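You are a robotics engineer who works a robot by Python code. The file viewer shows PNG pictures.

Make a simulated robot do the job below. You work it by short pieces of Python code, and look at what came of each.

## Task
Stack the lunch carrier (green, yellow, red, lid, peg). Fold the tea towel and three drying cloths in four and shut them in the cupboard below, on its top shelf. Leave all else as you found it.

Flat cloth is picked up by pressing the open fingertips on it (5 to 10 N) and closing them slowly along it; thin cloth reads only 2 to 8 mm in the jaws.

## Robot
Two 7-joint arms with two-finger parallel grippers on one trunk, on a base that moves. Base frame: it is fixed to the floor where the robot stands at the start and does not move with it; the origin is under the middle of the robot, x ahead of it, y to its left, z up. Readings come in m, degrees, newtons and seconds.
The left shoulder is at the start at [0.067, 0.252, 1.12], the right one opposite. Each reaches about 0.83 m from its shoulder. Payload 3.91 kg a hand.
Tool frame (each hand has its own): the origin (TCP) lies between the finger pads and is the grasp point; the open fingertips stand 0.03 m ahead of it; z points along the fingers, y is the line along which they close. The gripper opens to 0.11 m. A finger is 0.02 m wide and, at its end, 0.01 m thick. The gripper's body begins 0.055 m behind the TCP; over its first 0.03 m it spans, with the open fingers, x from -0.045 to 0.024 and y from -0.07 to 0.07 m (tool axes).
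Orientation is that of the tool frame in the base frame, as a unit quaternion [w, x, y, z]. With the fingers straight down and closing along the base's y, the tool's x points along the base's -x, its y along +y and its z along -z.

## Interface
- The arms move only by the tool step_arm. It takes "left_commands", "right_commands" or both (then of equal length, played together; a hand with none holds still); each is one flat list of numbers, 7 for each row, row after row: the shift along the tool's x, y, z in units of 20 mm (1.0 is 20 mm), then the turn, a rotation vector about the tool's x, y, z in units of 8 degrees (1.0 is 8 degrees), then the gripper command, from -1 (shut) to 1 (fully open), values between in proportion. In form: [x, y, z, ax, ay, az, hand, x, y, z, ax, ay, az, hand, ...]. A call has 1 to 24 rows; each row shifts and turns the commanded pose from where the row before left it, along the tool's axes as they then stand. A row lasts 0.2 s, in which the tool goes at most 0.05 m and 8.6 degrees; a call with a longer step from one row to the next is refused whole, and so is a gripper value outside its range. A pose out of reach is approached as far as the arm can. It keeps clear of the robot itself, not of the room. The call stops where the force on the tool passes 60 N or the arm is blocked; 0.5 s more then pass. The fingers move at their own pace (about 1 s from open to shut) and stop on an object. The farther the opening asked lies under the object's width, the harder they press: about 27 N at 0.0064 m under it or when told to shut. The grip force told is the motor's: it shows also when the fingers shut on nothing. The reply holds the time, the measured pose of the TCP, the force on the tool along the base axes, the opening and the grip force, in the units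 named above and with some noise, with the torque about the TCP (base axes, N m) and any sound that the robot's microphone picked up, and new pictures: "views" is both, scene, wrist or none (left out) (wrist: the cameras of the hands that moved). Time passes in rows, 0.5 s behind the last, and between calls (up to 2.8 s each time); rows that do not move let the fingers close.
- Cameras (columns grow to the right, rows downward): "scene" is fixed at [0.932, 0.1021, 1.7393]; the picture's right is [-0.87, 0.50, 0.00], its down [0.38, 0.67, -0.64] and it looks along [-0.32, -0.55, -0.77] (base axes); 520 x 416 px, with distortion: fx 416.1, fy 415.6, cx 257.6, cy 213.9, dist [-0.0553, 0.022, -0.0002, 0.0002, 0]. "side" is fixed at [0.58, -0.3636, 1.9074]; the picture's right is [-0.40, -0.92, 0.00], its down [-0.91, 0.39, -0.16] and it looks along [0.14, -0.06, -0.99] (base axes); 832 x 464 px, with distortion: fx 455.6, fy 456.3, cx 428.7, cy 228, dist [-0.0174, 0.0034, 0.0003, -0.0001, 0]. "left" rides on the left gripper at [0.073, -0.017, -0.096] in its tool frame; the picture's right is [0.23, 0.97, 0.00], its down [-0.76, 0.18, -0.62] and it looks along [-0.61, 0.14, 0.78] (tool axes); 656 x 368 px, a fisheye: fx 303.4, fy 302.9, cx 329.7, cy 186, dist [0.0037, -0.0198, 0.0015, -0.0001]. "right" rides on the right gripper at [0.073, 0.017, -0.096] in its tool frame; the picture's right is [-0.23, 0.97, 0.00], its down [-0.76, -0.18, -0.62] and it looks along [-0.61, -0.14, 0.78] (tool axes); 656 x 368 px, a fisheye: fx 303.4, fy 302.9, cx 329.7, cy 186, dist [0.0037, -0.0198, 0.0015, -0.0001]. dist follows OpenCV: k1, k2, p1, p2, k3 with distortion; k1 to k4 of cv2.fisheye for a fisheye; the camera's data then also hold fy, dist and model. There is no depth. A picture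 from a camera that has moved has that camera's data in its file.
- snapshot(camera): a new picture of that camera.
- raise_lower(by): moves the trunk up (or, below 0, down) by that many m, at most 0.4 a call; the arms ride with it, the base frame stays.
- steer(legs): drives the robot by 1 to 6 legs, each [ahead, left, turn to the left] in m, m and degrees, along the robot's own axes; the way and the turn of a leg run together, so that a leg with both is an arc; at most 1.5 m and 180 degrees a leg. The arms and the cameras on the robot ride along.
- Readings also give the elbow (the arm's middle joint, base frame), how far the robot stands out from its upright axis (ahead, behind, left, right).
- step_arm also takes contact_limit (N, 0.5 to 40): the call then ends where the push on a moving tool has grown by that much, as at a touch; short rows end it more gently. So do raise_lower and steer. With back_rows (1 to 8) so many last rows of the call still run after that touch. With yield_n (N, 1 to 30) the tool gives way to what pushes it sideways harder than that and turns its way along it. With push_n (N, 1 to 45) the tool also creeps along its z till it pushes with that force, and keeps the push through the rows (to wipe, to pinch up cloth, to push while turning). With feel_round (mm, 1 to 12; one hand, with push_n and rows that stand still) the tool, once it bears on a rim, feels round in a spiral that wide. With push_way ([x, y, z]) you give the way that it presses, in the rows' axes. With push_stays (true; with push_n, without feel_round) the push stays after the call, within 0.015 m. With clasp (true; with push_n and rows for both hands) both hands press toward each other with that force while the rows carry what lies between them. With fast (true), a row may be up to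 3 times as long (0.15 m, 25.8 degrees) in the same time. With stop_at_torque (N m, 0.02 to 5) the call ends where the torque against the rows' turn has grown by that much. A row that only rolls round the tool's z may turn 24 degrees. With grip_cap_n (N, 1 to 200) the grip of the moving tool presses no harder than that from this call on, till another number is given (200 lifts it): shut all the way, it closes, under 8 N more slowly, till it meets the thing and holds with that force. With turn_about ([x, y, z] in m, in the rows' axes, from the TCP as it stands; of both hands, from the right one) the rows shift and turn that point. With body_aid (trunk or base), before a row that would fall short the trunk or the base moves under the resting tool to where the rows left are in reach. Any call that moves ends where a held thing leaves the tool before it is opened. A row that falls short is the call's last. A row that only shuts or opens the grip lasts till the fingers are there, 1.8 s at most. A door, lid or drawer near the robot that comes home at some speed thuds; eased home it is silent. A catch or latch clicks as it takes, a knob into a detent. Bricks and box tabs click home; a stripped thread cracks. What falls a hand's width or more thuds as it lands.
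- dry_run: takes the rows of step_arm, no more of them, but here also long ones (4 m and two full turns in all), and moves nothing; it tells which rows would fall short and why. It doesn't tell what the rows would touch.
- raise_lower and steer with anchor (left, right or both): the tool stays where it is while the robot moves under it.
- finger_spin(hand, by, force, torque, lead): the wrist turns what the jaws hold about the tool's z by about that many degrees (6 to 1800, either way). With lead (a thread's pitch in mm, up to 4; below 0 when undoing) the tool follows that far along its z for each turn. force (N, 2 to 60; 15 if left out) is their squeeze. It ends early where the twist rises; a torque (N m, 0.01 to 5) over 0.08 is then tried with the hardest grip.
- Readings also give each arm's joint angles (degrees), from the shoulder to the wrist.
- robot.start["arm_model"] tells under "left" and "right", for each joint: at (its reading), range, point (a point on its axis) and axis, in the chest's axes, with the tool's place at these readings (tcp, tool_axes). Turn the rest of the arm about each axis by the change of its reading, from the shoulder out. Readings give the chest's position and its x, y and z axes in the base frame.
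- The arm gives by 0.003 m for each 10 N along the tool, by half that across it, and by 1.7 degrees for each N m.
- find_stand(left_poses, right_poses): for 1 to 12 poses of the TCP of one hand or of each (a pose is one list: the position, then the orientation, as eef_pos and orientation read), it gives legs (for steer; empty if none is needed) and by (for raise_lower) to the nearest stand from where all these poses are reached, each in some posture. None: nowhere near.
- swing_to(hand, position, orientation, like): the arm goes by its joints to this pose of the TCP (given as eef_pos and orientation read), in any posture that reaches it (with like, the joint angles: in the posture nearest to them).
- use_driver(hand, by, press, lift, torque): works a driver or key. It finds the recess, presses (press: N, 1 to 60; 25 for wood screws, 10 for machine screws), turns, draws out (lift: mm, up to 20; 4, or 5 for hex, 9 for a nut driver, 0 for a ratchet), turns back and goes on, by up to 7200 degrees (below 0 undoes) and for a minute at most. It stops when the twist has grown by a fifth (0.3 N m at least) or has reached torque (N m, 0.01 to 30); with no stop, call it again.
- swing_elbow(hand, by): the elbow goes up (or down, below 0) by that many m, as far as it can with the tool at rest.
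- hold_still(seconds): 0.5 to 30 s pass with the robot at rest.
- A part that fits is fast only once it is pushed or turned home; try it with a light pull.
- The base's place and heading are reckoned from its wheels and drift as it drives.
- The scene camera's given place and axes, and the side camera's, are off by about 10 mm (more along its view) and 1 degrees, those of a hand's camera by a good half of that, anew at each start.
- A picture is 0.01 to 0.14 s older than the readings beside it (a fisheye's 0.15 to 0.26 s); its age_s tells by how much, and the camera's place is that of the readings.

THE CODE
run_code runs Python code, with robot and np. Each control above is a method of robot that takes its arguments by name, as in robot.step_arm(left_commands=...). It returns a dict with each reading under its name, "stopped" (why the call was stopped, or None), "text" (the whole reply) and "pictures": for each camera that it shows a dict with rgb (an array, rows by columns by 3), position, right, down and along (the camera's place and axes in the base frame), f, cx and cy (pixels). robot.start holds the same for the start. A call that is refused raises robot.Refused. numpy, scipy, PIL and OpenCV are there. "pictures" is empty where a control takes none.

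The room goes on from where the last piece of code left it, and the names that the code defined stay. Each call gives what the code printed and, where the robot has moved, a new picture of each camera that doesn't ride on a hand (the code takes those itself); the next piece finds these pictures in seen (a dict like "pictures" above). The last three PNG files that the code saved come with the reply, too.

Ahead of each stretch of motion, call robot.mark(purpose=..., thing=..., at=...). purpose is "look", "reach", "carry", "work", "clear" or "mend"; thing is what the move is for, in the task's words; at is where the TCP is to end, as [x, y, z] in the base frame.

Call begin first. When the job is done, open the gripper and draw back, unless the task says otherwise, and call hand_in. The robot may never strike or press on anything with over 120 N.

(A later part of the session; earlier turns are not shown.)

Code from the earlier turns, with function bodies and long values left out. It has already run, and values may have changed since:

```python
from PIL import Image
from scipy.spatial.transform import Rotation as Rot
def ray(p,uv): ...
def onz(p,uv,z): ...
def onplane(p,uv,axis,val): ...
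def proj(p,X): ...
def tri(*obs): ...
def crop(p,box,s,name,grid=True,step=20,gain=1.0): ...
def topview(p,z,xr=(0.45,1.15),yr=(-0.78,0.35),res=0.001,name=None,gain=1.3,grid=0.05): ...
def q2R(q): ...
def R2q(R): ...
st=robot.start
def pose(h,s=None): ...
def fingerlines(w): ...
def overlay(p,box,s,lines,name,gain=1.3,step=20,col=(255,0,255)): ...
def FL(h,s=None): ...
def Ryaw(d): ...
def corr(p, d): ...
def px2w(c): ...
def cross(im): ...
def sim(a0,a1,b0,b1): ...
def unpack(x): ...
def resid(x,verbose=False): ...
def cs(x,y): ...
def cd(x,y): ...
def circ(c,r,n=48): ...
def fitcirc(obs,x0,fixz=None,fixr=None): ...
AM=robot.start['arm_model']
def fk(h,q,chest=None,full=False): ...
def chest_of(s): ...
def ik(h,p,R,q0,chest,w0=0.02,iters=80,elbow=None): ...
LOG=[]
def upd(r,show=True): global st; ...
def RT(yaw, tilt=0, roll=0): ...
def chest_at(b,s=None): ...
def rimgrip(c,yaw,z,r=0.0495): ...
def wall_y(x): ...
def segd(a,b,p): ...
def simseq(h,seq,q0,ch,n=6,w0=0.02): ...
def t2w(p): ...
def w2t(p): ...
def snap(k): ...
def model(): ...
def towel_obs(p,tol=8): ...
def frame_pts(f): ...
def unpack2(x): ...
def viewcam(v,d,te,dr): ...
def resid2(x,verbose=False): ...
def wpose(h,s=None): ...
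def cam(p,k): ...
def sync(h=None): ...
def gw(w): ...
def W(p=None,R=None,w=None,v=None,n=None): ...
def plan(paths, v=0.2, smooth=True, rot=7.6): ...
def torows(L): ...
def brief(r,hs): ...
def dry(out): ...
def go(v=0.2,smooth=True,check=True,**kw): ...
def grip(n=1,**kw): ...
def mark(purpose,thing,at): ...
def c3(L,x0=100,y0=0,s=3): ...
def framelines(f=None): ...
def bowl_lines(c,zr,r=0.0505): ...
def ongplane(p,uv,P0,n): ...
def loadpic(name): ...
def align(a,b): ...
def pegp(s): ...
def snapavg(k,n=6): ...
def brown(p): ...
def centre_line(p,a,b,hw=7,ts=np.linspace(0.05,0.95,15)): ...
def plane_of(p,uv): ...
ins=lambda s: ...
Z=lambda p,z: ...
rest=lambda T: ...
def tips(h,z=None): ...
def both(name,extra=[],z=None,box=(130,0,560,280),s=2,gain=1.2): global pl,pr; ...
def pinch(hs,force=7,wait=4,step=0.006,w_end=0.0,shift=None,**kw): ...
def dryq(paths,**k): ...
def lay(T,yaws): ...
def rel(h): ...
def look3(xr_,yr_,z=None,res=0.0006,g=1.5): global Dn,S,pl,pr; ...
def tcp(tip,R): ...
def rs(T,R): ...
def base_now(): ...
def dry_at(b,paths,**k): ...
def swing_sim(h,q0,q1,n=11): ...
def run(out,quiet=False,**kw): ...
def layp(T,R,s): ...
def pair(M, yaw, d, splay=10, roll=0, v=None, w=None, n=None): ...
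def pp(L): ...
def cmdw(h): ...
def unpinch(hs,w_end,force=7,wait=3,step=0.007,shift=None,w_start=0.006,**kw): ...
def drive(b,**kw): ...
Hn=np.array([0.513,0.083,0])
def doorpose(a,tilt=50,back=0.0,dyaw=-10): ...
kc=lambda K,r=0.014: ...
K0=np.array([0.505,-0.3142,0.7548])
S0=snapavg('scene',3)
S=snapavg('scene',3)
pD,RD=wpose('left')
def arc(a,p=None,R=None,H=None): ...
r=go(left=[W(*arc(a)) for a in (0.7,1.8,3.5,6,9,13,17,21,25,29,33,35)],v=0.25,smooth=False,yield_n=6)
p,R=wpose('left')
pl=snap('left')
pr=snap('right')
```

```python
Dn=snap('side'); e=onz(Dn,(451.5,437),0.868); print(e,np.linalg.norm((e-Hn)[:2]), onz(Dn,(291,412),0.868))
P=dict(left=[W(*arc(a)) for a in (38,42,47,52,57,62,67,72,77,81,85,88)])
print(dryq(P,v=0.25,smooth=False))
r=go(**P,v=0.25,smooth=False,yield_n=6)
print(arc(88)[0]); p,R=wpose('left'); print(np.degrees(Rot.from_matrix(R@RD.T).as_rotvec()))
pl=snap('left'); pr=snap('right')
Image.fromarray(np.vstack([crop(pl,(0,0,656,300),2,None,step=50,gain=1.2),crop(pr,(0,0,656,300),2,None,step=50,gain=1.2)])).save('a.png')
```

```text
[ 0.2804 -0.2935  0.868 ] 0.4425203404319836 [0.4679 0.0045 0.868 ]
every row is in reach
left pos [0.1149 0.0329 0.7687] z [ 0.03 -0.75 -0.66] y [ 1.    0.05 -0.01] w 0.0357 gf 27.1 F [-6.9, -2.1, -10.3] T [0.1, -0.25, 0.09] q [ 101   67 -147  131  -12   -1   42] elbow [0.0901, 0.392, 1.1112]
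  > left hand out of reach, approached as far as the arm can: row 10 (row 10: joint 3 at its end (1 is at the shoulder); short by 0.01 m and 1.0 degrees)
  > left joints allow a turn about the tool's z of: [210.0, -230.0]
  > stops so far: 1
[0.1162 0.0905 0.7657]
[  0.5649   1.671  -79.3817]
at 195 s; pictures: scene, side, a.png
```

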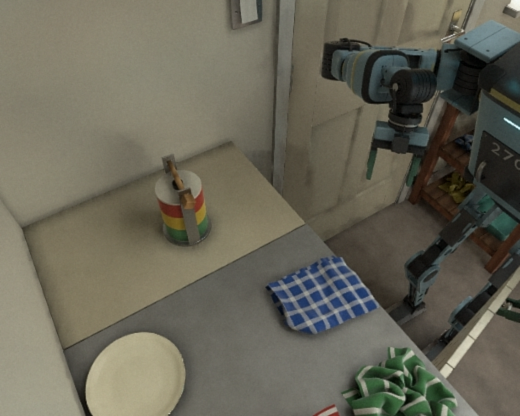

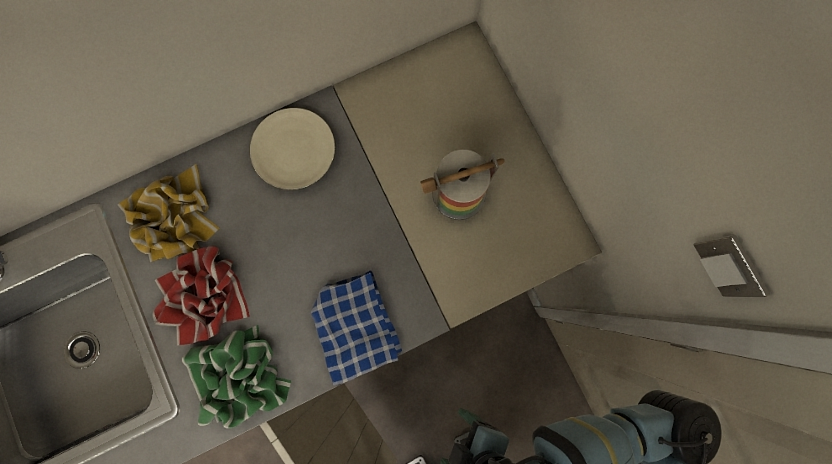

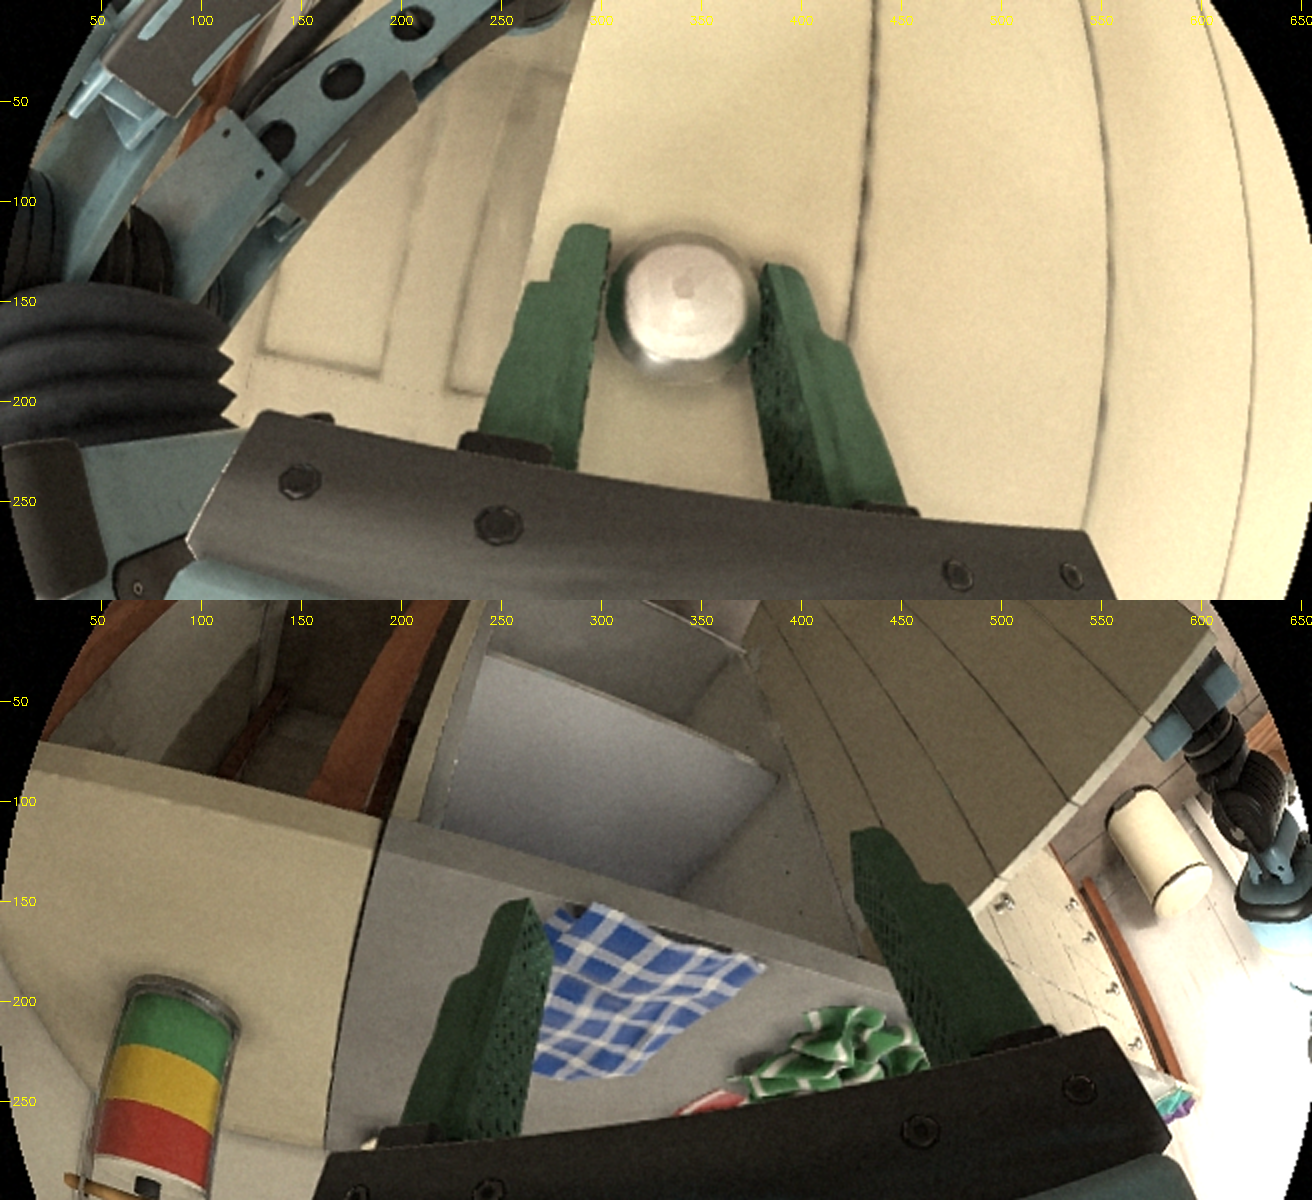

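```python
sync('left')
p,R=wpose('left'); kp=p+0.017*R[:,2]; print('knob',kp, 'ang',np.degrees(np.arctan2(*(K0-Hn)[1::-1])-np.arctan2(*(kp-Hn)[1::-1]))%360, np.linalg.norm((kp-Hn)[:2]),np.linalg.norm((K0-Hn)[:2]))
K1=pD+0.017*RD[:,2]
def doorp(a,tilt=50,dyaw=-10):
    Q=Ryaw(-a); R=RT(2.2-a+dyaw,tilt); p=Hn+Q@(K1-Hn)
    return p-0.017*R[:,2],R
print(doorp(79.6)[0],p)
for t1,d1 in ((50,-10),(40,-10),(35,-10),(45,5),(40,0)):
    P=dict(left=[W(*doorp(a,50+(t1-50)*min(1,(a-80)/10),-10+(d1+10)*min(1,(a-80)/10))) for a in (82,85,88,91,95,100,105,110,115)])
    print(t1,d1,dryq(P,v=0.25,smooth=False)[:200])
# shelf
for x in (0.55,0.56,0.57):
    print(x,onplane(pr,(243,25),np.array([x,-0.35,0]),np.array([1,0.038,0])).round(3) if False else '')
```

```text
knob [0.1154 0.0201 0.7575] ang 79.86214467241028 0.4025473214067163 0.39728055577891047
[0.1194 0.0324 0.7657] [0.1149 0.0329 0.7687]
50 -10 every row is in reach
40 -10 every row is in reach
35 -10 every row is in reach
45 5 every row is in reach
40 0 every row is in reach
0.55 
0.56 
0.57 
at 195 s; pictures: scene, side
```

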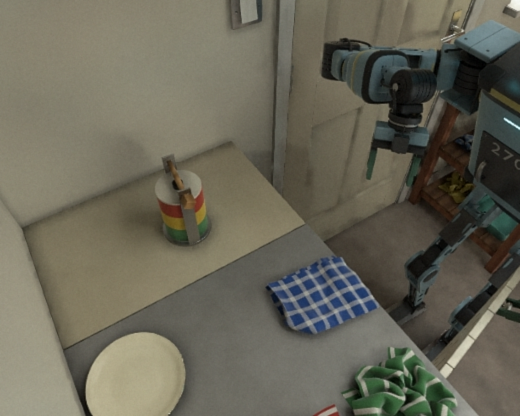

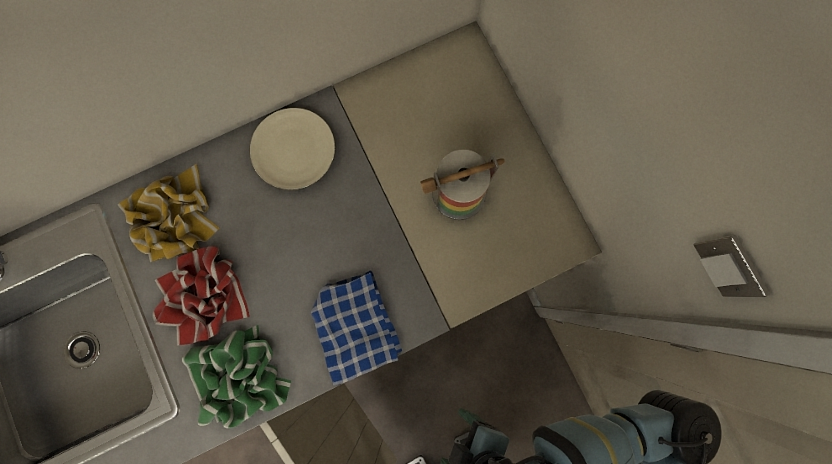

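```python
Hn=np.array([0.5075,0.083,0]); p80=np.array([0.1137,0.033,0.7668]); R80=RT(2.2-10-79.6,50)
A=lambda a:arc(a-79.6,p80,R80)
mark('work','cupboard door',A(105)[0])
r=go(left=[W(*A(a)) for a in (81,84,87,89)],v=0.15,smooth=False)
r=go(left=[W(*A(a)) for a in np.arange(91,116,2)],v=0.1,smooth=False,contact_limit=6)
p,R=wpose('left'); print('angle',79.6+(np.degrees(np.arctan2(*(p80-Hn)[1::-1])-np.arctan2(*(p-Hn)[1::-1]))+180)%360-180)
pr=snap('right'); crop(pr,(0,0,656,300),2,'a.png',step=50,gain=1.2);
```

```text
left pos [0.111  0.0973 0.7679] z [-0.09 -0.76 -0.64] y [ 0.99 -0.12 -0.01] w 0.0358 gf 27.1 F [-3.4, -1.2, -4.3] T [0.08, 0.25, 0.09] q [  96   80 -136  123  -47   25   66] elbow [0.0239, 0.4128, 1.1239]
  > left joints allow a turn about the tool's z of: [240.0, -110.0]
  > stops so far: 1
left pos [0.1141 0.1365 0.7679] z [-0.17 -0.75 -0.64] y [ 0.98 -0.22 -0.01] w 0.0358 gf 26.8 F [-4.0, -0.6, -0.9] T [0.12, 0.28, 0.02] q [  91   83 -127  117  -47   38   61] elbow [0.0069, 0.416, 1.127]
  > left joints allow a turn about the tool's z of: [230.0, -110.0]
  > stops so far: 1
  > stopped in row 4 (left hand): the force on the tool changed by as much as was asked; the commanded pose now lies on the row's line, as far along as the tool got
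angle 94.57815513591663
at 199 s; pictures: scene, side, a.png
```

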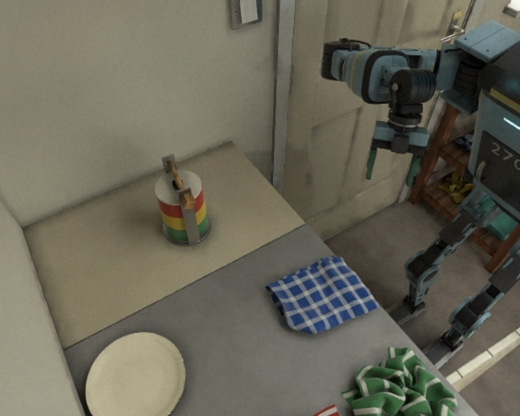

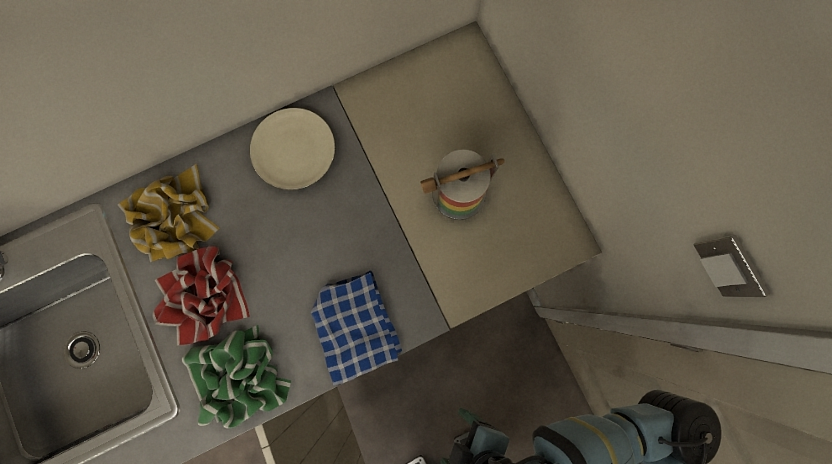

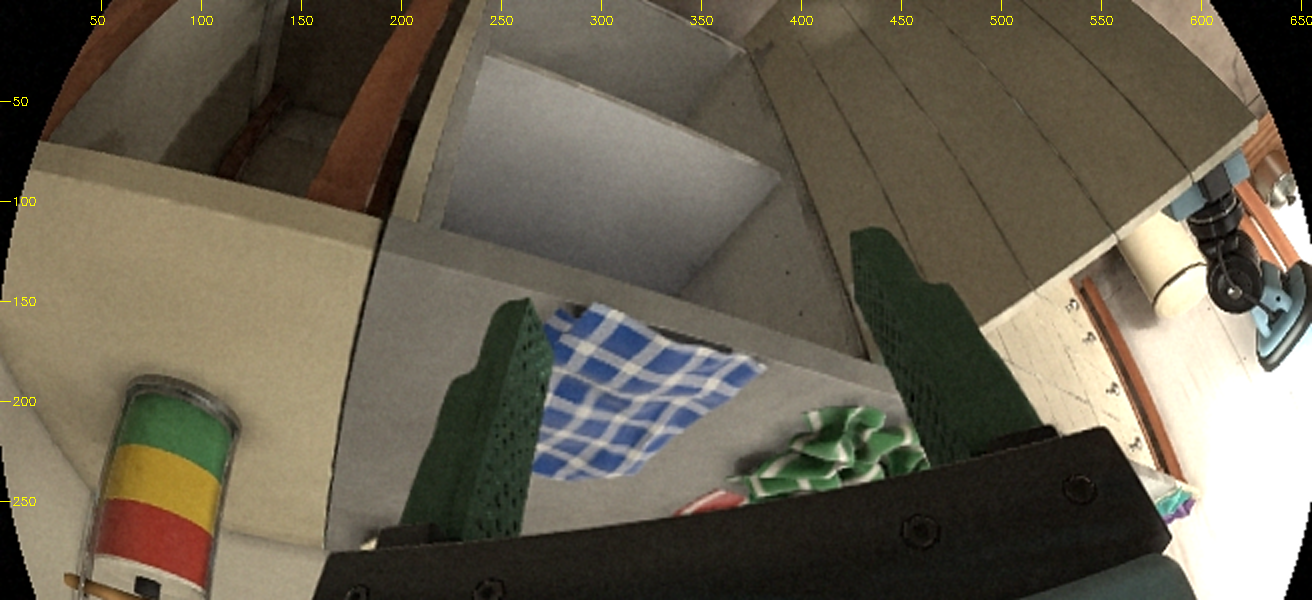

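```python
sync('left'); p95,R95=wpose('left'); p95=p95+[-0.0008,0,-0.0003]
A=lambda a:arc(a-94.6,p95,R95)
r=go(left=[W(*A(a)) for a in np.arange(96,116,2)],v=0.1,smooth=False,contact_limit=9)
p,R=wpose('left'); ang=79.6+(np.degrees(np.arctan2(*(p80-Hn)[1::-1])-np.arctan2(*(p-Hn)[1::-1]))+180)%360-180; print('angle',ang)
```

```text
left pos [0.1142 0.1369 0.7679] z [-0.17 -0.75 -0.64] y [ 0.97 -0.22 -0.01] w 0.0358 gf 27.2 F [-4.0, -1.9, -1.6] T [0.03, 0.23, -0.02] q [  91   83 -126  117  -47   38   61] elbow [0.0069, 0.416, 1.127]
  > left joints allow a turn about the tool's z of: [230.0, -110.0]
  > stops so far: 1
  > stopped in row 1 (left hand): the force on the tool changed by as much as was asked; the commanded pose now lies on the row's line, as far along as the tool got
angle 94.63728399966885
at 200 s; pictures: scene, side
```

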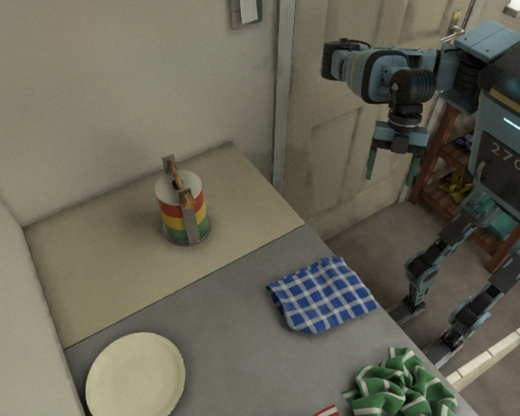

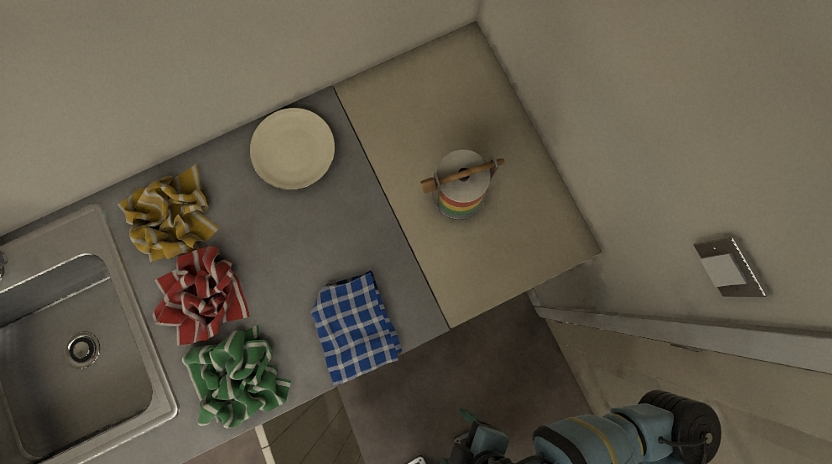

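```python
pr=snapavg('right',6); pr0=pr; Dn=snapavg('side',4)
crop(pr,(180,0,470,210),5,'a.png',step=20,gain=1.4)
crop(Dn,(230,350,420,464),7,'b.png',step=20,gain=1.6)
for y in (-0.335,-0.34,-0.345): print('R',y,onplane(pr,(243,27),1,y).round(3))
for y in (0.055,0.06,0.065): print('L',y,onplane(pr,(389,88),1,y).round(3), onplane(pr,(340,147),1,y+0.01).round(3))
for x in (0.55,0.56,0.57): print('x',x,onplane(pr,(243,27),0,x+0.015).round(3),onplane(pr,(389,88),0,x).round(3))
print(pr['position'])
```

```text
R -0.335 [ 0.585 -0.335  0.486]
R -0.34 [ 0.551 -0.34   0.55 ]
R -0.345 [ 0.518 -0.345  0.614]
L 0.055 [0.546 0.055 0.535] [0.792 0.065 0.55 ]
L 0.06 [0.549 0.06  0.529] [0.798 0.07  0.543]
L 0.065 [0.553 0.065 0.522] [0.804 0.075 0.537]
x 0.55 [ 0.565 -0.338  0.524] [0.55  0.061 0.527]
x 0.56 [ 0.575 -0.337  0.505] [0.56  0.076 0.507]
x 0.57 [ 0.585 -0.335  0.486] [0.57  0.09  0.487]
[ 0.2414 -0.3859  1.1383]
at 200 s; pictures: a.png, b.png
```

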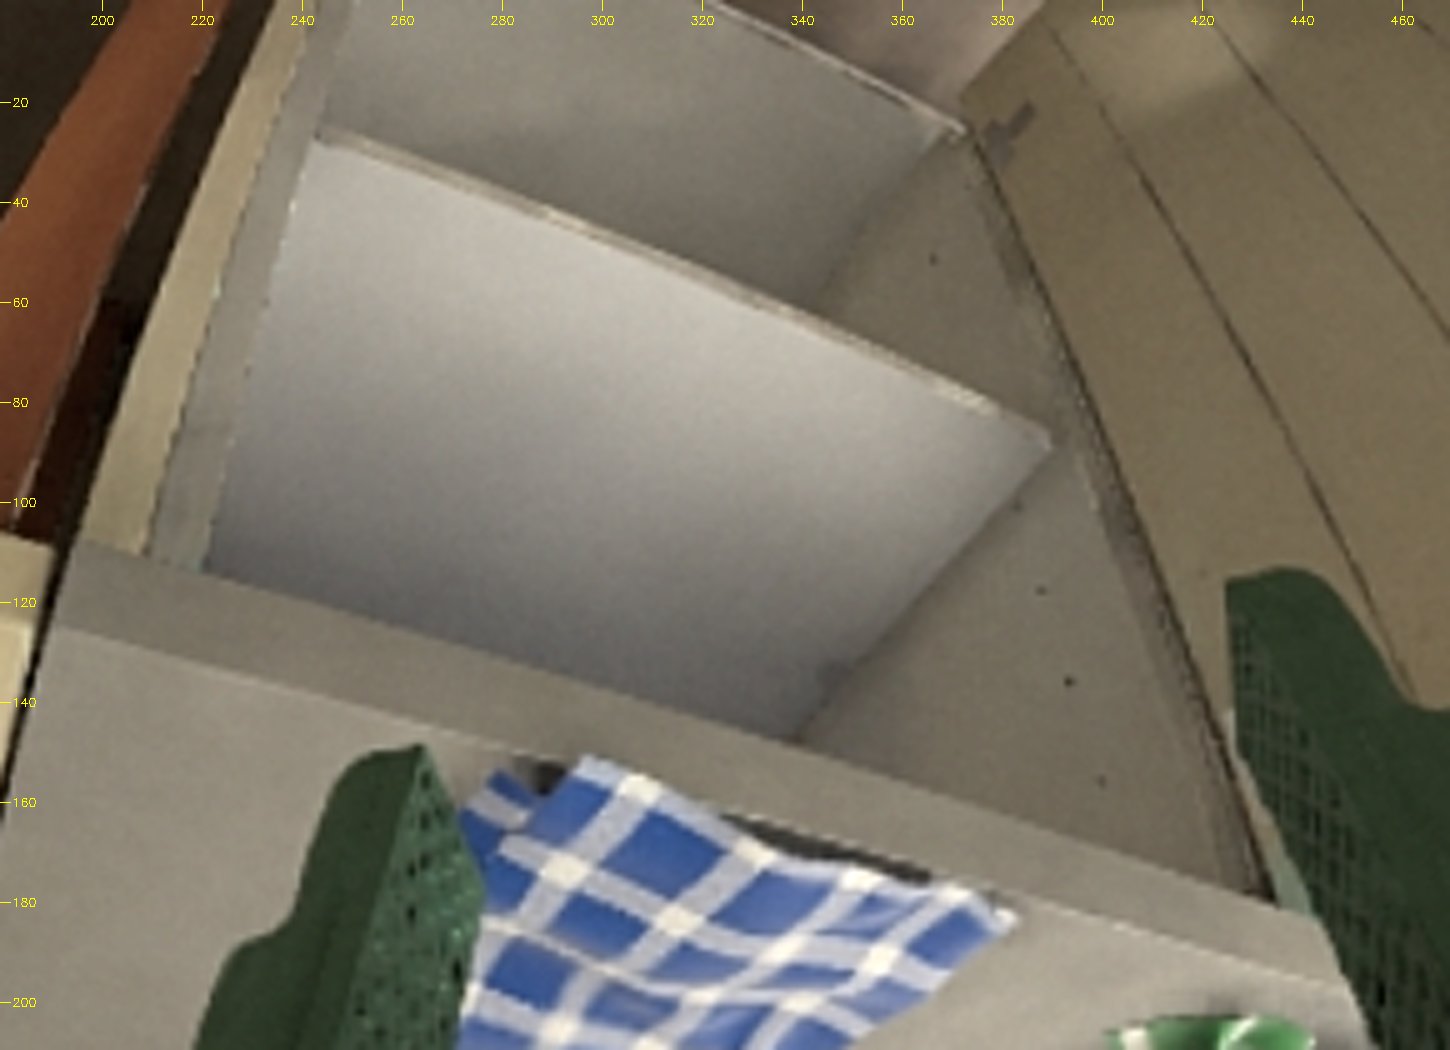

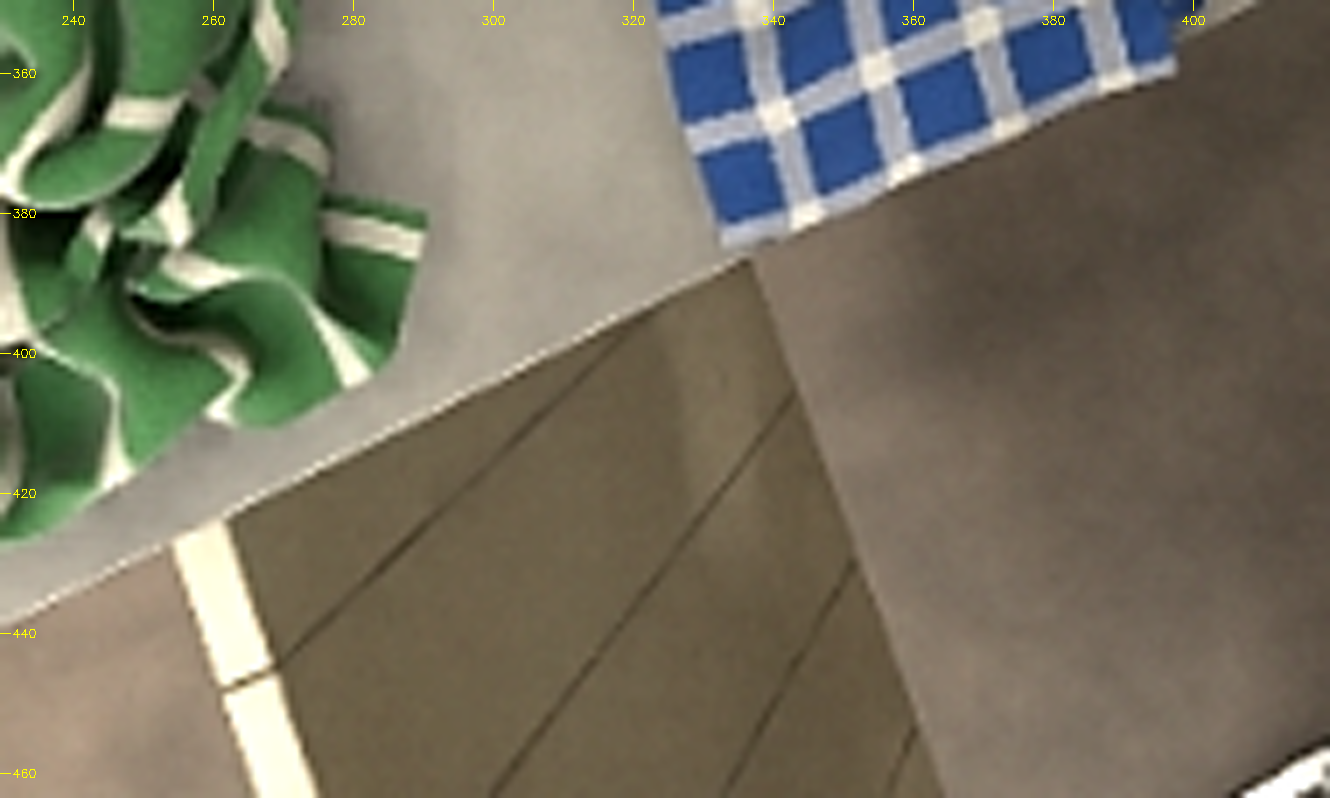

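```python
print(st['text'])
for uv in [(262,424),(275,463),(254,427),(266,463)]: print(uv,onz(Dn,uv,0.868).round(3))
print('door bottom',onz(Dn,(337,386),0.12).round(3),onz(Dn,(364,463),0.12).round(3))
print([ (l['chest position'],np.degrees(np.arcsin(-l['chest axes'][0][2])).round(1),l['trunk travel left (down, up)'],l['robot x, y, heading'],l['stands out']) for l in (robot.start,LOG[-12],LOG[-1])])
for name,p,R in [('a',(0.66,-0.24,0.55),RT(2,45)),('b',(0.66,-0.04,0.55),RT(2,45)),('c',(0.85,-0.24,0.55),RT(2,45)),('d',(0.85,-0.04,0.55),RT(2,50))]:
    for h in ('right','left'):
        r=robot.find_stand(**{h+'_poses':[[float(x) for x in list(w2t(p))+list(R2q(R))]]})
        print(name,h,{k:v for k,v in r.items() if k in('legs','by')},r['text'][:150])
```

```text
clock: 200.2
left_eef_pos: [0.1134, 0.1378, 0.7659]
left_orientation: [0.264, 0.706, 0.566, -0.334]
left_ft_force: [-4.0, -1.9, -1.6]
left_torque: [0.03, 0.23, -0.02]
left_gripper_width: 0.0358
left_finger_force: 27.2
left_joint angles: [91.2, 83.0, -126.5, 117.1, -47.1, 37.7, 60.6]
left_elbow: [0.0069, 0.416, 1.127]
right_eef_pos: [0.324, -0.3155, 1.0731]
right_orientation: [0.154, -0.382, 0.909, 0.067]
right_ft_force: [-1.2, -0.2, -0.7]
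right_torque: [0.05, -0.18, -0.03]
right_gripper_width: 0.0797
right_finger_force: 0.0
right_joint angles: [105.0, 50.1, -62.3, 133.1, 88.5, -93.9, 37.7]
right_elbow: [0.229, -0.6459, 1.1469]
left joints allow a turn about the tool's z of: [230.0, -110.0]
trunk travel left (down, up): [-0.429, 0.086]
robot x, y, heading: [-0.0778, -0.1716, 2.2]
stands out: [0.44, 0.28, 0.65, 0.56]
chest position: [-0.0411, -0.1662, 1.1761]
chest axes: [[0.9157, 0.0357, -0.4004], [-0.0389, 0.9992, 0.0002], [0.4001, 0.0154, 0.9164]]
stops so far: 1
stopped in row 1 (left hand): the force on the tool changed by as much as was asked; the commanded pose now lies on the row's line, as far along as the tool got
(262, 424) [0.47  0.071 0.868]
(275, 463) [0.384 0.074 0.868]
(254, 427) [0.471 0.089 0.868]
(266, 463) [0.392 0.092 0.868]
door bottom [0.403 0.078 0.12 ] [0.11 0.09 0.12]
[([0.0496, -0.0001, 1.1297], np.float64(28.2), [-0.384, 0.13], [0.0014, 0.0006, 0.1], [0.48, 0.3, 0.32, 0.63]), ([0.2439, -0.1156, 1.2087], np.float64(19.2), [-0.458, 0.056], [0.2203, -0.1174, 1.9], [0.43, 0.28, 0.37, 0.54]), ([-0.0411, -0.1662, 1.1761], np.float64(23.6), [-0.429, 0.086], [-0.0778, -0.1716, 2.2], [0.44, 0.28, 0.65, 0.56])]
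a right {'legs': [], 'by': -0.4} legs: []
by: -0.4
a left {'legs': [[0.15, 0.0, 0.0]], 'by': -0.3} legs: [[0.15, 0.0, 0.0]]
by: -0.3
b right {'legs': [[0.15, 0.0, 0.0]], 'by': -0.3} legs: [[0.15, 0.0, 0.0]]
by: -0.3
b left {'legs': [], 'by': -0.4} legs: []
by: -0.4
c right {'legs': [[0.225, 0.0, 0.0]], 'by': -0.3} legs: [[0.225, 0.0, 0.0]]
by: -0.3
c left {'legs': [[0.225, -0.075, 0.0]], 'by': -0.4} legs: [[0.225, -0.075, 0.0]]
by: -0.4
d right {'legs': [[0.3, 0.0, 0.0], [0.0, 0.0, 30.0]], 'by': -0.2} legs: [[0.3, 0.0, 0.0], [0.0, 0.0, 30.0]]
by: -0.2
d left {'legs': [[0.15, -0.075, 0.0]], 'by': -0.4} legs: [[0.15, -0.075, 0.0]]
by: -0.4
at 200 s; pictures: scene, side
```

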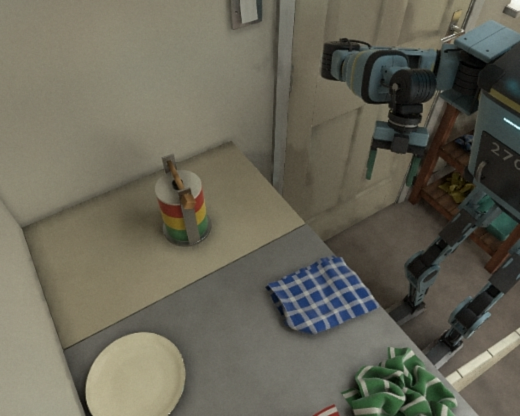

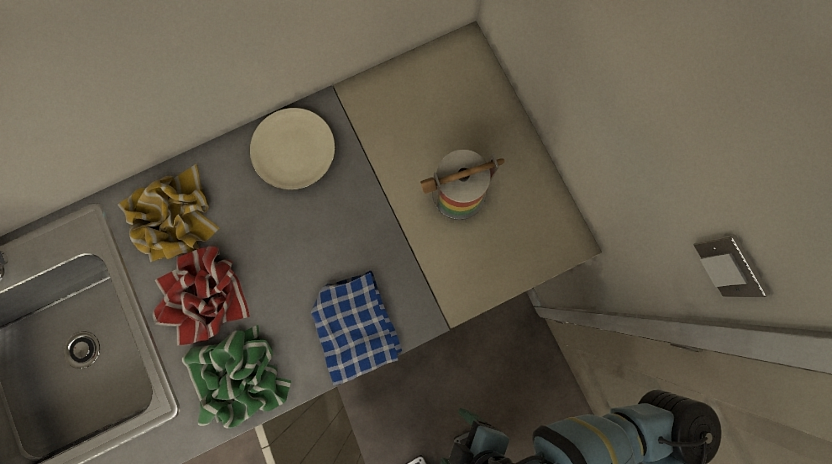

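```python
def trunk(b,z):
    pit=np.interp(z,[0.745,0.9,1.0,1.1297,1.1761,1.2087],[48,42,37,28.2,23.6,19.2]); dx=np.interp(pit,[19.2,23.6,28.2,48],[0.024,0.037,0.048,0.095])
    R=Ryaw(b[2])@Rot.from_euler('y',pit,degrees=True).as_matrix()
    return Ryaw(b[2])@np.array([dx,0,0])+[b[0],b[1],z],R
Rr_=Ryaw(2.2)
# boxes in the room frame (origin at world (0.5,-0.14)), axes turned by 2.2 deg
O_=np.array([0.5,-0.14,0])
def toroom(P): return (np.asarray(P)-O_)@Rr_
BOX={'counter':((-0.017,-0.7,0.872),(0.6,1.2,0.908)),'rwall':((0.02,-0.245,0),(0.6,-0.2,0.872)),'lwall':((0.02,0.2,0),(0.6,1.0,0.872)),
     'shelf':((0.055,-0.2,0.5),(0.6,0.2,0.52)),'door':((-0.425,0.212,0.1),(0.02,0.262,0.868)),'tleg':((0.01,-0.31,0),(0.07,-0.25,0.872)),'wall':((-1,-1,0),(1,-0.615,2)),'frame':((-0.1,-1,0),(-0.04,-0.595,2))}
def bdist(P,r,skip=()):
    Q=toroom(P); best=(9,'')
    for k,(lo,hi) in BOX.items():
        if k in skip: continue
        d=np.maximum(np.maximum(np.array(lo)-Q,Q-np.array(hi)),0); d=np.linalg.norm(d,axis=1)-r
        if d.min()<best[0]: best=(d.min(),k+str(int(d.argmin())))
    return best
def armspheres(h,q,ch):
    p,R,pts,axs=fk(h,q,ch,True); s,e,w,j7=pts[1],pts[3],pts[5],pts[6]
    P=[s+(e-s)*t for t in(0,.25,.5,.75,1)]+[e+(w-e)*t for t in(.2,.4,.55,.68,.85,1)]+[p-R[:,2]*0.14,p+R@[0.08,0.017*(1 if h=='right' else -1),-0.1],p+R@[-0.01,0.04,-0.08],p+R@[-0.01,-0.04,-0.08]]
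    r=[0.09,.06,.055,.055,.068,.05,.058,.068,.072,.055,.06,.045,.025,.038,.038]
    return np.array(P),np.array(r)
def chestd(P,r,ch):
    Q=(P-ch[0])@ch[1]; d=np.maximum(np.maximum(np.array([-0.12,-0.18,-0.34])-Q,Q-np.array([0.11,0.18,0.08])),0)
    return (np.linalg.norm(d,axis=1)-r)[2:].min()
def selfmotion(h,p,R,q0,ch,step=3,n=45):
    q,ep,er,_=ik(h,p,R,q0,ch,w0=0.0,iters=150)
    if ep>0.002 or er>1: return []
    out=[q]; rng=np.array(AM[h]['range'])
    for sg in(1,-1):
        qq=q.copy(); prev=None
        for i in range(n):
            pp,RR,pts,axs=fk(h,qq,ch,True); J=np.vstack([np.cross(axs,pp-pts).T,0.3*axs.T]); nv=np.linalg.svd(J)[2][-1]
            nv=nv*sg*np.sign(nv[2]) if prev is None else nv*np.sign(nv@prev); prev=nv
            qn=qq+nv*step*2
            if (qn<rng[:,0]).any() or (qn>rng[:,1]).any(): break
            qq,ep,er,_=ik(h,p,R,qn,ch,w0=0.0,iters=8)
            if ep>0.002: break
            out.append(qq) if sg>0 else out.insert(0,qq)
    return out
def survey(h,tip,R,b,z,q0,full=False):
    ch=trunk(b,z); Q=selfmotion(h,tcp(tip,R),R,q0,ch)
    if not Q: return 'unreach'
    res=[]
    for q in Q:
        P,r=armspheres(h,q,ch); d,k=bdist(P,r); res.append((min(d,chestd(P,r,ch)+0.01),k,chestd(P,r,ch),P[4],q))
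    if full:
        for x in res[::2]: print('   %.3f'%x[0],x[1],'chest %.3f'%x[2],x[3].round(2),np.round(x[4]).astype(int))
    i=int(np.argmax([x[0] for x in res])); ok=[x for x in res if x[0]>0.015]
    return 'best %.3f %s elbow %s q %s; n_ok %d/%d'%(res[i][0],res[i][1],res[i][3].round(2),np.round(res[i][4]).astype(int),len(ok),len(res))
q0=[80,20,-60,70,40,-50,60]
for name,tip,R in [('FR',(0.655,-0.235,0.53),RT(5,38)),('FL',(0.635,-0.04,0.53),RT(15,38)),('BM',(0.80,-0.14,0.53),RT(2,45)),('BL',(0.79,-0.03,0.53),RT(10,45))]:
    for b,z in [((0.0,-0.16,2),1.0),((0.08,-0.16,10),1.0),((0.15,-0.17,15),1.0),((0.08,-0.22,25),0.9),((0.12,-0.28,20),0.85)]:
        print(name,b,z,survey('right',tip,R,b,z,q0))
```

```text
FR (0.0, -0.16, 2) 1.0 best 0.018 rwall14 elbow [ 0.26 -0.42  0.7 ] q [ 63   5 -35  77  -1 -63  34]; n_ok 11/39
FR (0.08, -0.16, 10) 1.0 best 0.018 rwall14 elbow [ 0.28 -0.43  0.66] q [ 43  11 -27 103  -8 -71  35]; n_ok 6/42
FR (0.15, -0.17, 15) 1.0 best 0.018 rwall14 elbow [ 0.25 -0.4   0.66] q [ 25   0 -15 116 -19 -70  25]; n_ok 3/44
FR (0.08, -0.22, 25) 0.9 best 0.018 rwall14 elbow [ 0.29 -0.38  0.55] q [ 41  -3  -6 125 -18 -89  20]; n_ok 2/46
FR (0.12, -0.28, 20) 0.85 best 0.008 rwall8 elbow [ 0.33 -0.4   0.51] q [  49   -9  -24  125  -29 -100   24]; n_ok 0/46
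FL (0.0, -0.16, 2) 1.0 best 0.037 lwall13 elbow [ 0.36 -0.33  0.8 ] q [ 91  -7 -86  52  21 -54  66]; n_ok 24/29
FL (0.08, -0.16, 10) 1.0 best 0.042 lwall13 elbow [ 0.36 -0.35  0.69] q [ 62   1 -54  83  -9 -72  52]; n_ok 12/36
FL (0.15, -0.17, 15) 1.0 best 0.042 lwall13 elbow [ 0.41 -0.37  0.67] q [ 54   5 -57  96 -15 -80  59]; n_ok 6/39
FL (0.08, -0.22, 25) 0.9 best 0.042 lwall13 elbow [ 0.41 -0.35  0.59] q [ 65   4 -42 103 -11 -94  50]; n_ok 8/41
FL (0.12, -0.28, 20) 0.85 best 0.027 rwall4 elbow [ 0.43 -0.34  0.56] q [  73  -11  -48   96  -17 -100   49]; n_ok 3/39
BM (0.0, -0.16, 2) 1.0 unreach
BM (0.08, -0.16, 10) 1.0 best 0.020 shelf12 elbow [ 0.37 -0.27  0.72] q [ 65 -15  -7  59 -31 -48  30]; n_ok 11/37
BM (0.15, -0.17, 15) 1.0 best 0.020 shelf12 elbow [ 0.39 -0.32  0.68] q [ 51  -5 -19  82 -27 -60  39]; n_ok 4/39
BM (0.08, -0.22, 25) 0.9 best 0.020 shelf12 elbow [ 0.42 -0.34  0.6 ] q [ 66   2 -16  89 -19 -77  38]; n_ok 8/42
BM (0.12, -0.28, 20) 0.85 best 0.020 shelf12 elbow [ 0.42 -0.32  0.57] q [ 71 -17 -16  87 -33 -80  32]; n_ok 3/39
BL (0.0, -0.16, 2) 1.0 unreach
BL (0.08, -0.16, 10) 1.0 best 0.020 shelf12 elbow [ 0.4  -0.24  0.76] q [ 76 -19 -21  39 -29 -43  42]; n_ok 15/31
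BL (0.15, -0.17, 15) 1.0 best 0.020 shelf12 elbow [ 0.42 -0.28  0.7 ] q [ 60 -10 -30  68 -27 -58  45]; n_ok 4/35
BL (0.08, -0.22, 25) 0.9 best 0.020 shelf12 elbow [ 0.41 -0.25  0.62] q [ 72 -13 -12  75 -28 -68  31]; n_ok 8/38
BL (0.12, -0.28, 20) 0.85 best 0.020 shelf12 elbow [ 0.45 -0.29  0.61] q [ 81 -20 -25  68 -29 -75  40]; n_ok 2/35
at 200 s; pictures: none, as the robot has not moved
```

```python
BOX['shelf']=((0.055,-0.2,0.5),(0.6,0.2,0.51))
for name,tip,R,b,z in [('BR',(0.80,-0.19,0.53),RT(2,45),(0.06,-0.15,5),1.0),('BR',(0.80,-0.19,0.53),RT(-8,45),(0.07,-0.15,5),0.98),('BL',(0.78,-0.025,0.53),RT(10,45),(0.08,-0.16,10),0.99),('FR',(0.64,-0.22,0.53),RT(2,42),(-0.04,-0.16,5),0.99)]:
    print(name,b,z); print(survey('right',tip,R,b,z,q0,True))
print(robot.start['text'][-400:])
```

```text
BR (0.06, -0.15, 5) 1.0
   -0.064 counter4 chest 0.032 [ 0.49 -0.34  0.91] [ 117   -1 -146   53   44  -32  114]
   -0.062 counter4 chest 0.039 [ 0.49 -0.36  0.9 ] [ 115    2 -138   53   40  -35  109]
   -0.059 counter4 chest 0.046 [ 0.48 -0.37  0.88] [ 112    5 -129   53   37  -38  103]
   -0.053 counter4 chest 0.051 [ 0.48 -0.38  0.87] [ 108    7 -120   53   33  -40   97]
   -0.039 counter4 chest 0.055 [ 0.47 -0.39  0.85] [ 105    9 -111   53   29  -42   92]
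   -0.035 rwall6 chest 0.058 [ 0.46 -0.4   0.84] [ 101   10 -103   53   25  -44   86]
   -0.037 rwall6 chest 0.060 [ 0.46 -0.4   0.82] [ 97  10 -94  53  21 -46  81]
   -0.037 rwall6 chest 0.061 [ 0.45 -0.4   0.81] [ 93  10 -85  53  16 -47  75]
   -0.034 rwall6 chest 0.060 [ 0.44 -0.4   0.79] [ 89  10 -76  53  12 -48  70]
   -0.029 rwall6 chest 0.058 [ 0.43 -0.39  0.78] [ 86   8 -67  53   8 -49  64]
   -0.021 rwall6 chest 0.054 [ 0.41 -0.39  0.76] [ 82   7 -59  53   3 -49  59]
   -0.012 rwall6 chest 0.050 [ 0.4  -0.38  0.75] [ 79   4 -50  53  -1 -49  53]
   -0.002 rwall6 chest 0.045 [ 0.39 -0.36  0.74] [ 76   1 -41  53  -6 -49  47]
   0.007 rwall7 chest 0.039 [ 0.38 -0.35  0.74] [ 74  -2 -33  53 -10 -49  41]
   0.014 rwall7 chest 0.032 [ 0.37 -0.33  0.73] [ 72  -5 -24  53 -15 -48  36]
   0.022 rwall7 chest 0.025 [ 0.36 -0.31  0.73] [ 70  -9 -16  53 -20 -46  30]
   0.029 shelf12 chest 0.019 [ 0.36 -0.3   0.73] [ 69 -13  -7  53 -24 -45  24]
   0.023 shelf12 chest 0.013 [ 0.35 -0.28  0.73] [ 69 -17   1  53 -28 -43  18]
   0.018 shelf12 chest 0.008 [ 0.35 -0.26  0.74] [ 69 -21  10  53 -32 -40  13]
best 0.029 shelf12 elbow [ 0.36 -0.3   0.73] q [ 69 -13  -7  53 -24 -45  24]; n_ok 8/37
BR (0.07, -0.15, 5) 0.98
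   -0.068 counter4 chest 0.025 [ 0.5  -0.33  0.9 ] [ 121   -3 -144   57   50  -42  117]
   -0.068 counter4 chest 0.033 [ 0.5  -0.35  0.89] [ 118    1 -136   57   45  -46  113]
   -0.068 counter4 chest 0.041 [ 0.5  -0.36  0.88] [ 115    3 -128   57   40  -49  108]
   -0.055 counter4 chest 0.047 [ 0.49 -0.37  0.86] [ 112    6 -119   57   35  -52  104]
   -0.042 rwall5 chest 0.052 [ 0.49 -0.38  0.84] [ 108    8 -111   57   30  -54   99]
   -0.036 rwall5 chest 0.055 [ 0.48 -0.39  0.82] [ 104    9 -102   57   25  -56   94]
   -0.029 rwall5 chest 0.057 [ 0.47 -0.39  0.81] [100   9 -94  57  20 -58  89]
   -0.022 rwall6 chest 0.058 [ 0.46 -0.39  0.79] [ 95   9 -85  57  15 -59  84]
   -0.021 rwall6 chest 0.058 [ 0.45 -0.39  0.77] [ 91   9 -76  57  10 -60  79]
   -0.017 rwall6 chest 0.056 [ 0.44 -0.39  0.76] [ 87   7 -68  57   5 -61  74]
   -0.011 rwall6 chest 0.052 [ 0.43 -0.38  0.74] [ 84   6 -60  57  -1 -61  69]
   -0.003 rwall6 chest 0.048 [ 0.41 -0.37  0.73] [ 80   3 -51  57  -6 -61  64]
   0.007 rwall6 chest 0.042 [ 0.4  -0.35  0.72] [ 77   0 -43  57 -12 -60  59]
   0.018 rwall6 chest 0.036 [ 0.39 -0.34  0.72] [ 74  -3 -35  57 -17 -59  53]
   0.030 shelf12 chest 0.029 [ 0.38 -0.32  0.71] [ 72  -7 -27  57 -23 -57  48]
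   0.030 shelf12 chest 0.022 [ 0.37 -0.3   0.71] [ 70 -11 -18  57 -28 -55  43]
   0.025 shelf12 chest 0.015 [ 0.36 -0.29  0.71] [ 69 -15 -10  57 -33 -53  38]
   0.019 shelf12 chest 0.009 [ 0.35 -0.27  0.71] [ 69 -19  -2  57 -38 -50  33]
best 0.030 shelf12 elbow [ 0.37 -0.3   0.71] q [ 70 -11 -18  57 -28 -55  43]; n_ok 10/36
BL (0.08, -0.16, 10) 0.99
   -0.068 counter4 chest 0.008 [ 0.49 -0.24  0.89] [ 116  -14 -147   45   55  -36  108]
   -0.068 counter4 chest 0.013 [ 0.5  -0.25  0.88] [ 113  -12 -138   45   49  -39  104]
   -0.062 counter4 chest 0.019 [ 0.5  -0.27  0.87] [ 111   -9 -130   45   43  -41  100]
   -0.049 counter4 chest 0.023 [ 0.5  -0.28  0.85] [ 108   -7 -121   45   38  -44   95]
   -0.036 counter4 chest 0.027 [ 0.49 -0.28  0.84] [ 105   -5 -112   45   32  -46   91]
   -0.022 counter4 chest 0.030 [ 0.49 -0.29  0.83] [ 101   -4 -104   45   26  -48   86]
   -0.007 counter4 chest 0.032 [ 0.48 -0.29  0.81] [ 98  -4 -95  45  21 -49  82]
   0.003 rwall4 chest 0.033 [ 0.47 -0.29  0.8 ] [ 94  -4 -87  45  15 -51  77]
   0.011 rwall4 chest 0.032 [ 0.46 -0.29  0.79] [ 91  -4 -78  45   9 -51  72]
   0.021 rwall4 chest 0.031 [ 0.45 -0.29  0.77] [ 87  -5 -69  45   3 -52  67]
   0.028 lwall13 chest 0.029 [ 0.44 -0.29  0.76] [ 84  -7 -61  45  -2 -52  62]
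   0.028 lwall13 chest 0.025 [ 0.43 -0.28  0.76] [ 81  -9 -52  45  -8 -52  57]
   0.028 lwall13 chest 0.021 [ 0.42 -0.27  0.75] [ 78 -11 -44  45 -14 -51  53]
   0.027 lwall13 chest 0.017 [ 0.41 -0.26  0.74] [ 76 -14 -35  45 -20 -50  48]
   0.022 lwall13 chest 0.012 [ 0.4  -0.25  0.74] [ 74 -17 -27  45 -26 -48  43]
   0.018 lwall13 chest 0.008 [ 0.39 -0.24  0.74] [ 73 -20 -18  45 -31 -46  38]
best 0.028 lwall13 elbow [ 0.41 -0.27  0.75] q [ 77 -12 -39  45 -17 -50  50]; n_ok 15/32
FR (-0.04, -0.16, 5) 0.99
   0.005 counter6 chest 0.042 [ 0.4  -0.39  0.94] [ 125    6 -145   76   35  -41  124]
   0.012 counter6 chest 0.052 [ 0.4  -0.41  0.92] [ 121   10 -137   76   33  -44  117]
   0.011 rwall8 chest 0.061 [ 0.39 -0.43  0.9 ] [ 117   13 -129   76   31  -47  111]
   0.010 rwall8 chest 0.069 [ 0.38 -0.44  0.88] [ 113   16 -121   76   29  -50  104]
   0.010 rwall8 chest 0.075 [ 0.38 -0.46  0.86] [ 108   19 -113   76   26  -53   98]
   0.012 rwall8 chest 0.079 [ 0.37 -0.47  0.84] [ 104   20 -105   76   23  -55   92]
   0.015 rwall8 chest 0.082 [ 0.35 -0.47  0.82] [ 98  21 -96  76  20 -57  86]
   0.018 rwall8 chest 0.083 [ 0.34 -0.47  0.8 ] [ 93  21 -88  76  17 -58  81]
   0.023 rwall8 chest 0.082 [ 0.33 -0.47  0.78] [ 88  21 -80  76  14 -60  75]
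   0.028 rwall8 chest 0.079 [ 0.31 -0.47  0.76] [ 83  19 -71  76  10 -61  69]
   0.033 rwall8 chest 0.075 [ 0.3  -0.46  0.74] [ 78  18 -63  76   7 -62  63]
   0.037 rwall14 chest 0.070 [ 0.28 -0.45  0.72] [ 74  15 -55  76   3 -62  57]
   0.037 rwall14 chest 0.062 [ 0.26 -0.43  0.71] [ 70  12 -47  76  -1 -62  51]
   0.037 rwall14 chest 0.053 [ 0.25 -0.41  0.7 ] [ 66   8 -39  76  -4 -62  44]
   0.037 rwall14 chest 0.043 [ 0.23 -0.39  0.69] [ 63   4 -32  76  -8 -61  38]
   0.037 rwall14 chest 0.032 [ 0.22 -0.37  0.68] [ 61  -1 -24  76 -12 -60  31]
   0.031 rwall14 chest 0.021 [ 0.21 -0.35  0.68] [ 59  -6 -17  76 -16 -59  24]
   0.020 rwall14 chest 0.010 [ 0.2  -0.32  0.68] [ 57 -12  -9  76 -20 -57  18]
   0.011 rwall14 chest 0.001 [ 0.19 -0.29  0.69] [ 57 -17  -2  76 -23 -55  11]
   0.003 rwall14 chest -0.007 [ 0.19 -0.27  0.7 ] [ 57 -23   5  76 -26 -53   5]
best 0.037 rwall14 elbow [ 0.27 -0.44  0.72] q [ 72  13 -51  76   1 -62  54]; n_ok 23/39
]
right_gripper_width: 0.11
right_finger_force: 0.1
right_joint angles: [22.0, 115.1, 22.7, 119.1, 118.8, -90.7, 35.4]
right_elbow: [0.1109, -0.5479, 1.2682]
trunk travel left (down, up): [-0.384, 0.13]
robot x, y, heading: [0.0014, 0.0006, 0.1]
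stands out: [0.48, 0.3, 0.32, 0.63]
chest position: [0.0496, -0.0001, 1.1297]
chest axes: [[0.8812, 0.0, -0.4727], [0.0, 1.0, 0.0], [0.4727, 0.0, 0.8812]]
at 200 s; pictures: none, as the robot has not moved
```

```python
mark('clear','cupboard door knob',(0.36,0.12,1.24))
sync(); pL,RL=wpose('left')
grip(left=0.052,n=1,quiet=True)
RP=RT(1,42); TIP=np.array([0.597,-0.192,0.923])
P=dict(left=[W(pL-0.05*RL[:,2]+[0,0.01,0],v=0.12),W((0.2,0.24,0.98),RT(-85,35)),W((0.36,0.14,1.24),RT(-60,15),0.06)],
       right=[W(),W((0.47,-0.24,1.05),RT(20,32),0.09),W(tcp(TIP+[-0.01,0,0.04],RP),RP)])
print(dryq(P))
mark('reach','tea towel',tcp(TIP,RP))
go(**P,v=0.22)
pr=snapavg('right',3); Dn=snapavg('side',3)
def tipsat(h,p,R,w):
    return list(fingerlines(w)[[0,1,2,3,7,8,9,10]]@R.T+p)
a=overlay(pr,(100,0,560,280),2,tipsat('right',tcp(TIP,RP),RP,0.09),None,step=50); b=overlay(Dn,(290,250,450,400),4,tipsat('right',tcp(TIP,RP),RP,0.09),None)
Image.fromarray(np.hstack([np.pad(a,((0,40),(0,0),(0,0))),b])).save('a.png')
```

```text
every row is in reach
left pos [0.3582 0.1398 1.2425] z [ 0.14 -0.22 -0.97] y [0.86 0.51 0.01] w 0.0608 gf 0.0 F [-0.1, -0.6, 0.2] T [0.06, -0.01, 0.05] q [137  58 -76 101 -66 106 170] elbow [0.1388, 0.3589, 1.2581]
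right pos [ 0.5669 -0.1925  0.9848] z [ 0.67  0.01 -0.74] y [-0.01  1.   -0.  ] w 0.0897 gf 0.1 F [-1.3, -1.1, -3.3] T [0.14, -0.42, 0.1] q [100  16 -78  86  37 -82  70] elbow [0.3091, -0.4689, 1.0979]
  > left joints allow a turn about the tool's z of: [340.0, 0.0]
  > right joints allow a turn about the tool's z of: [150.0, -270.0]
  > stops so far: 1
at 205 s; pictures: scene, side, a.png
```

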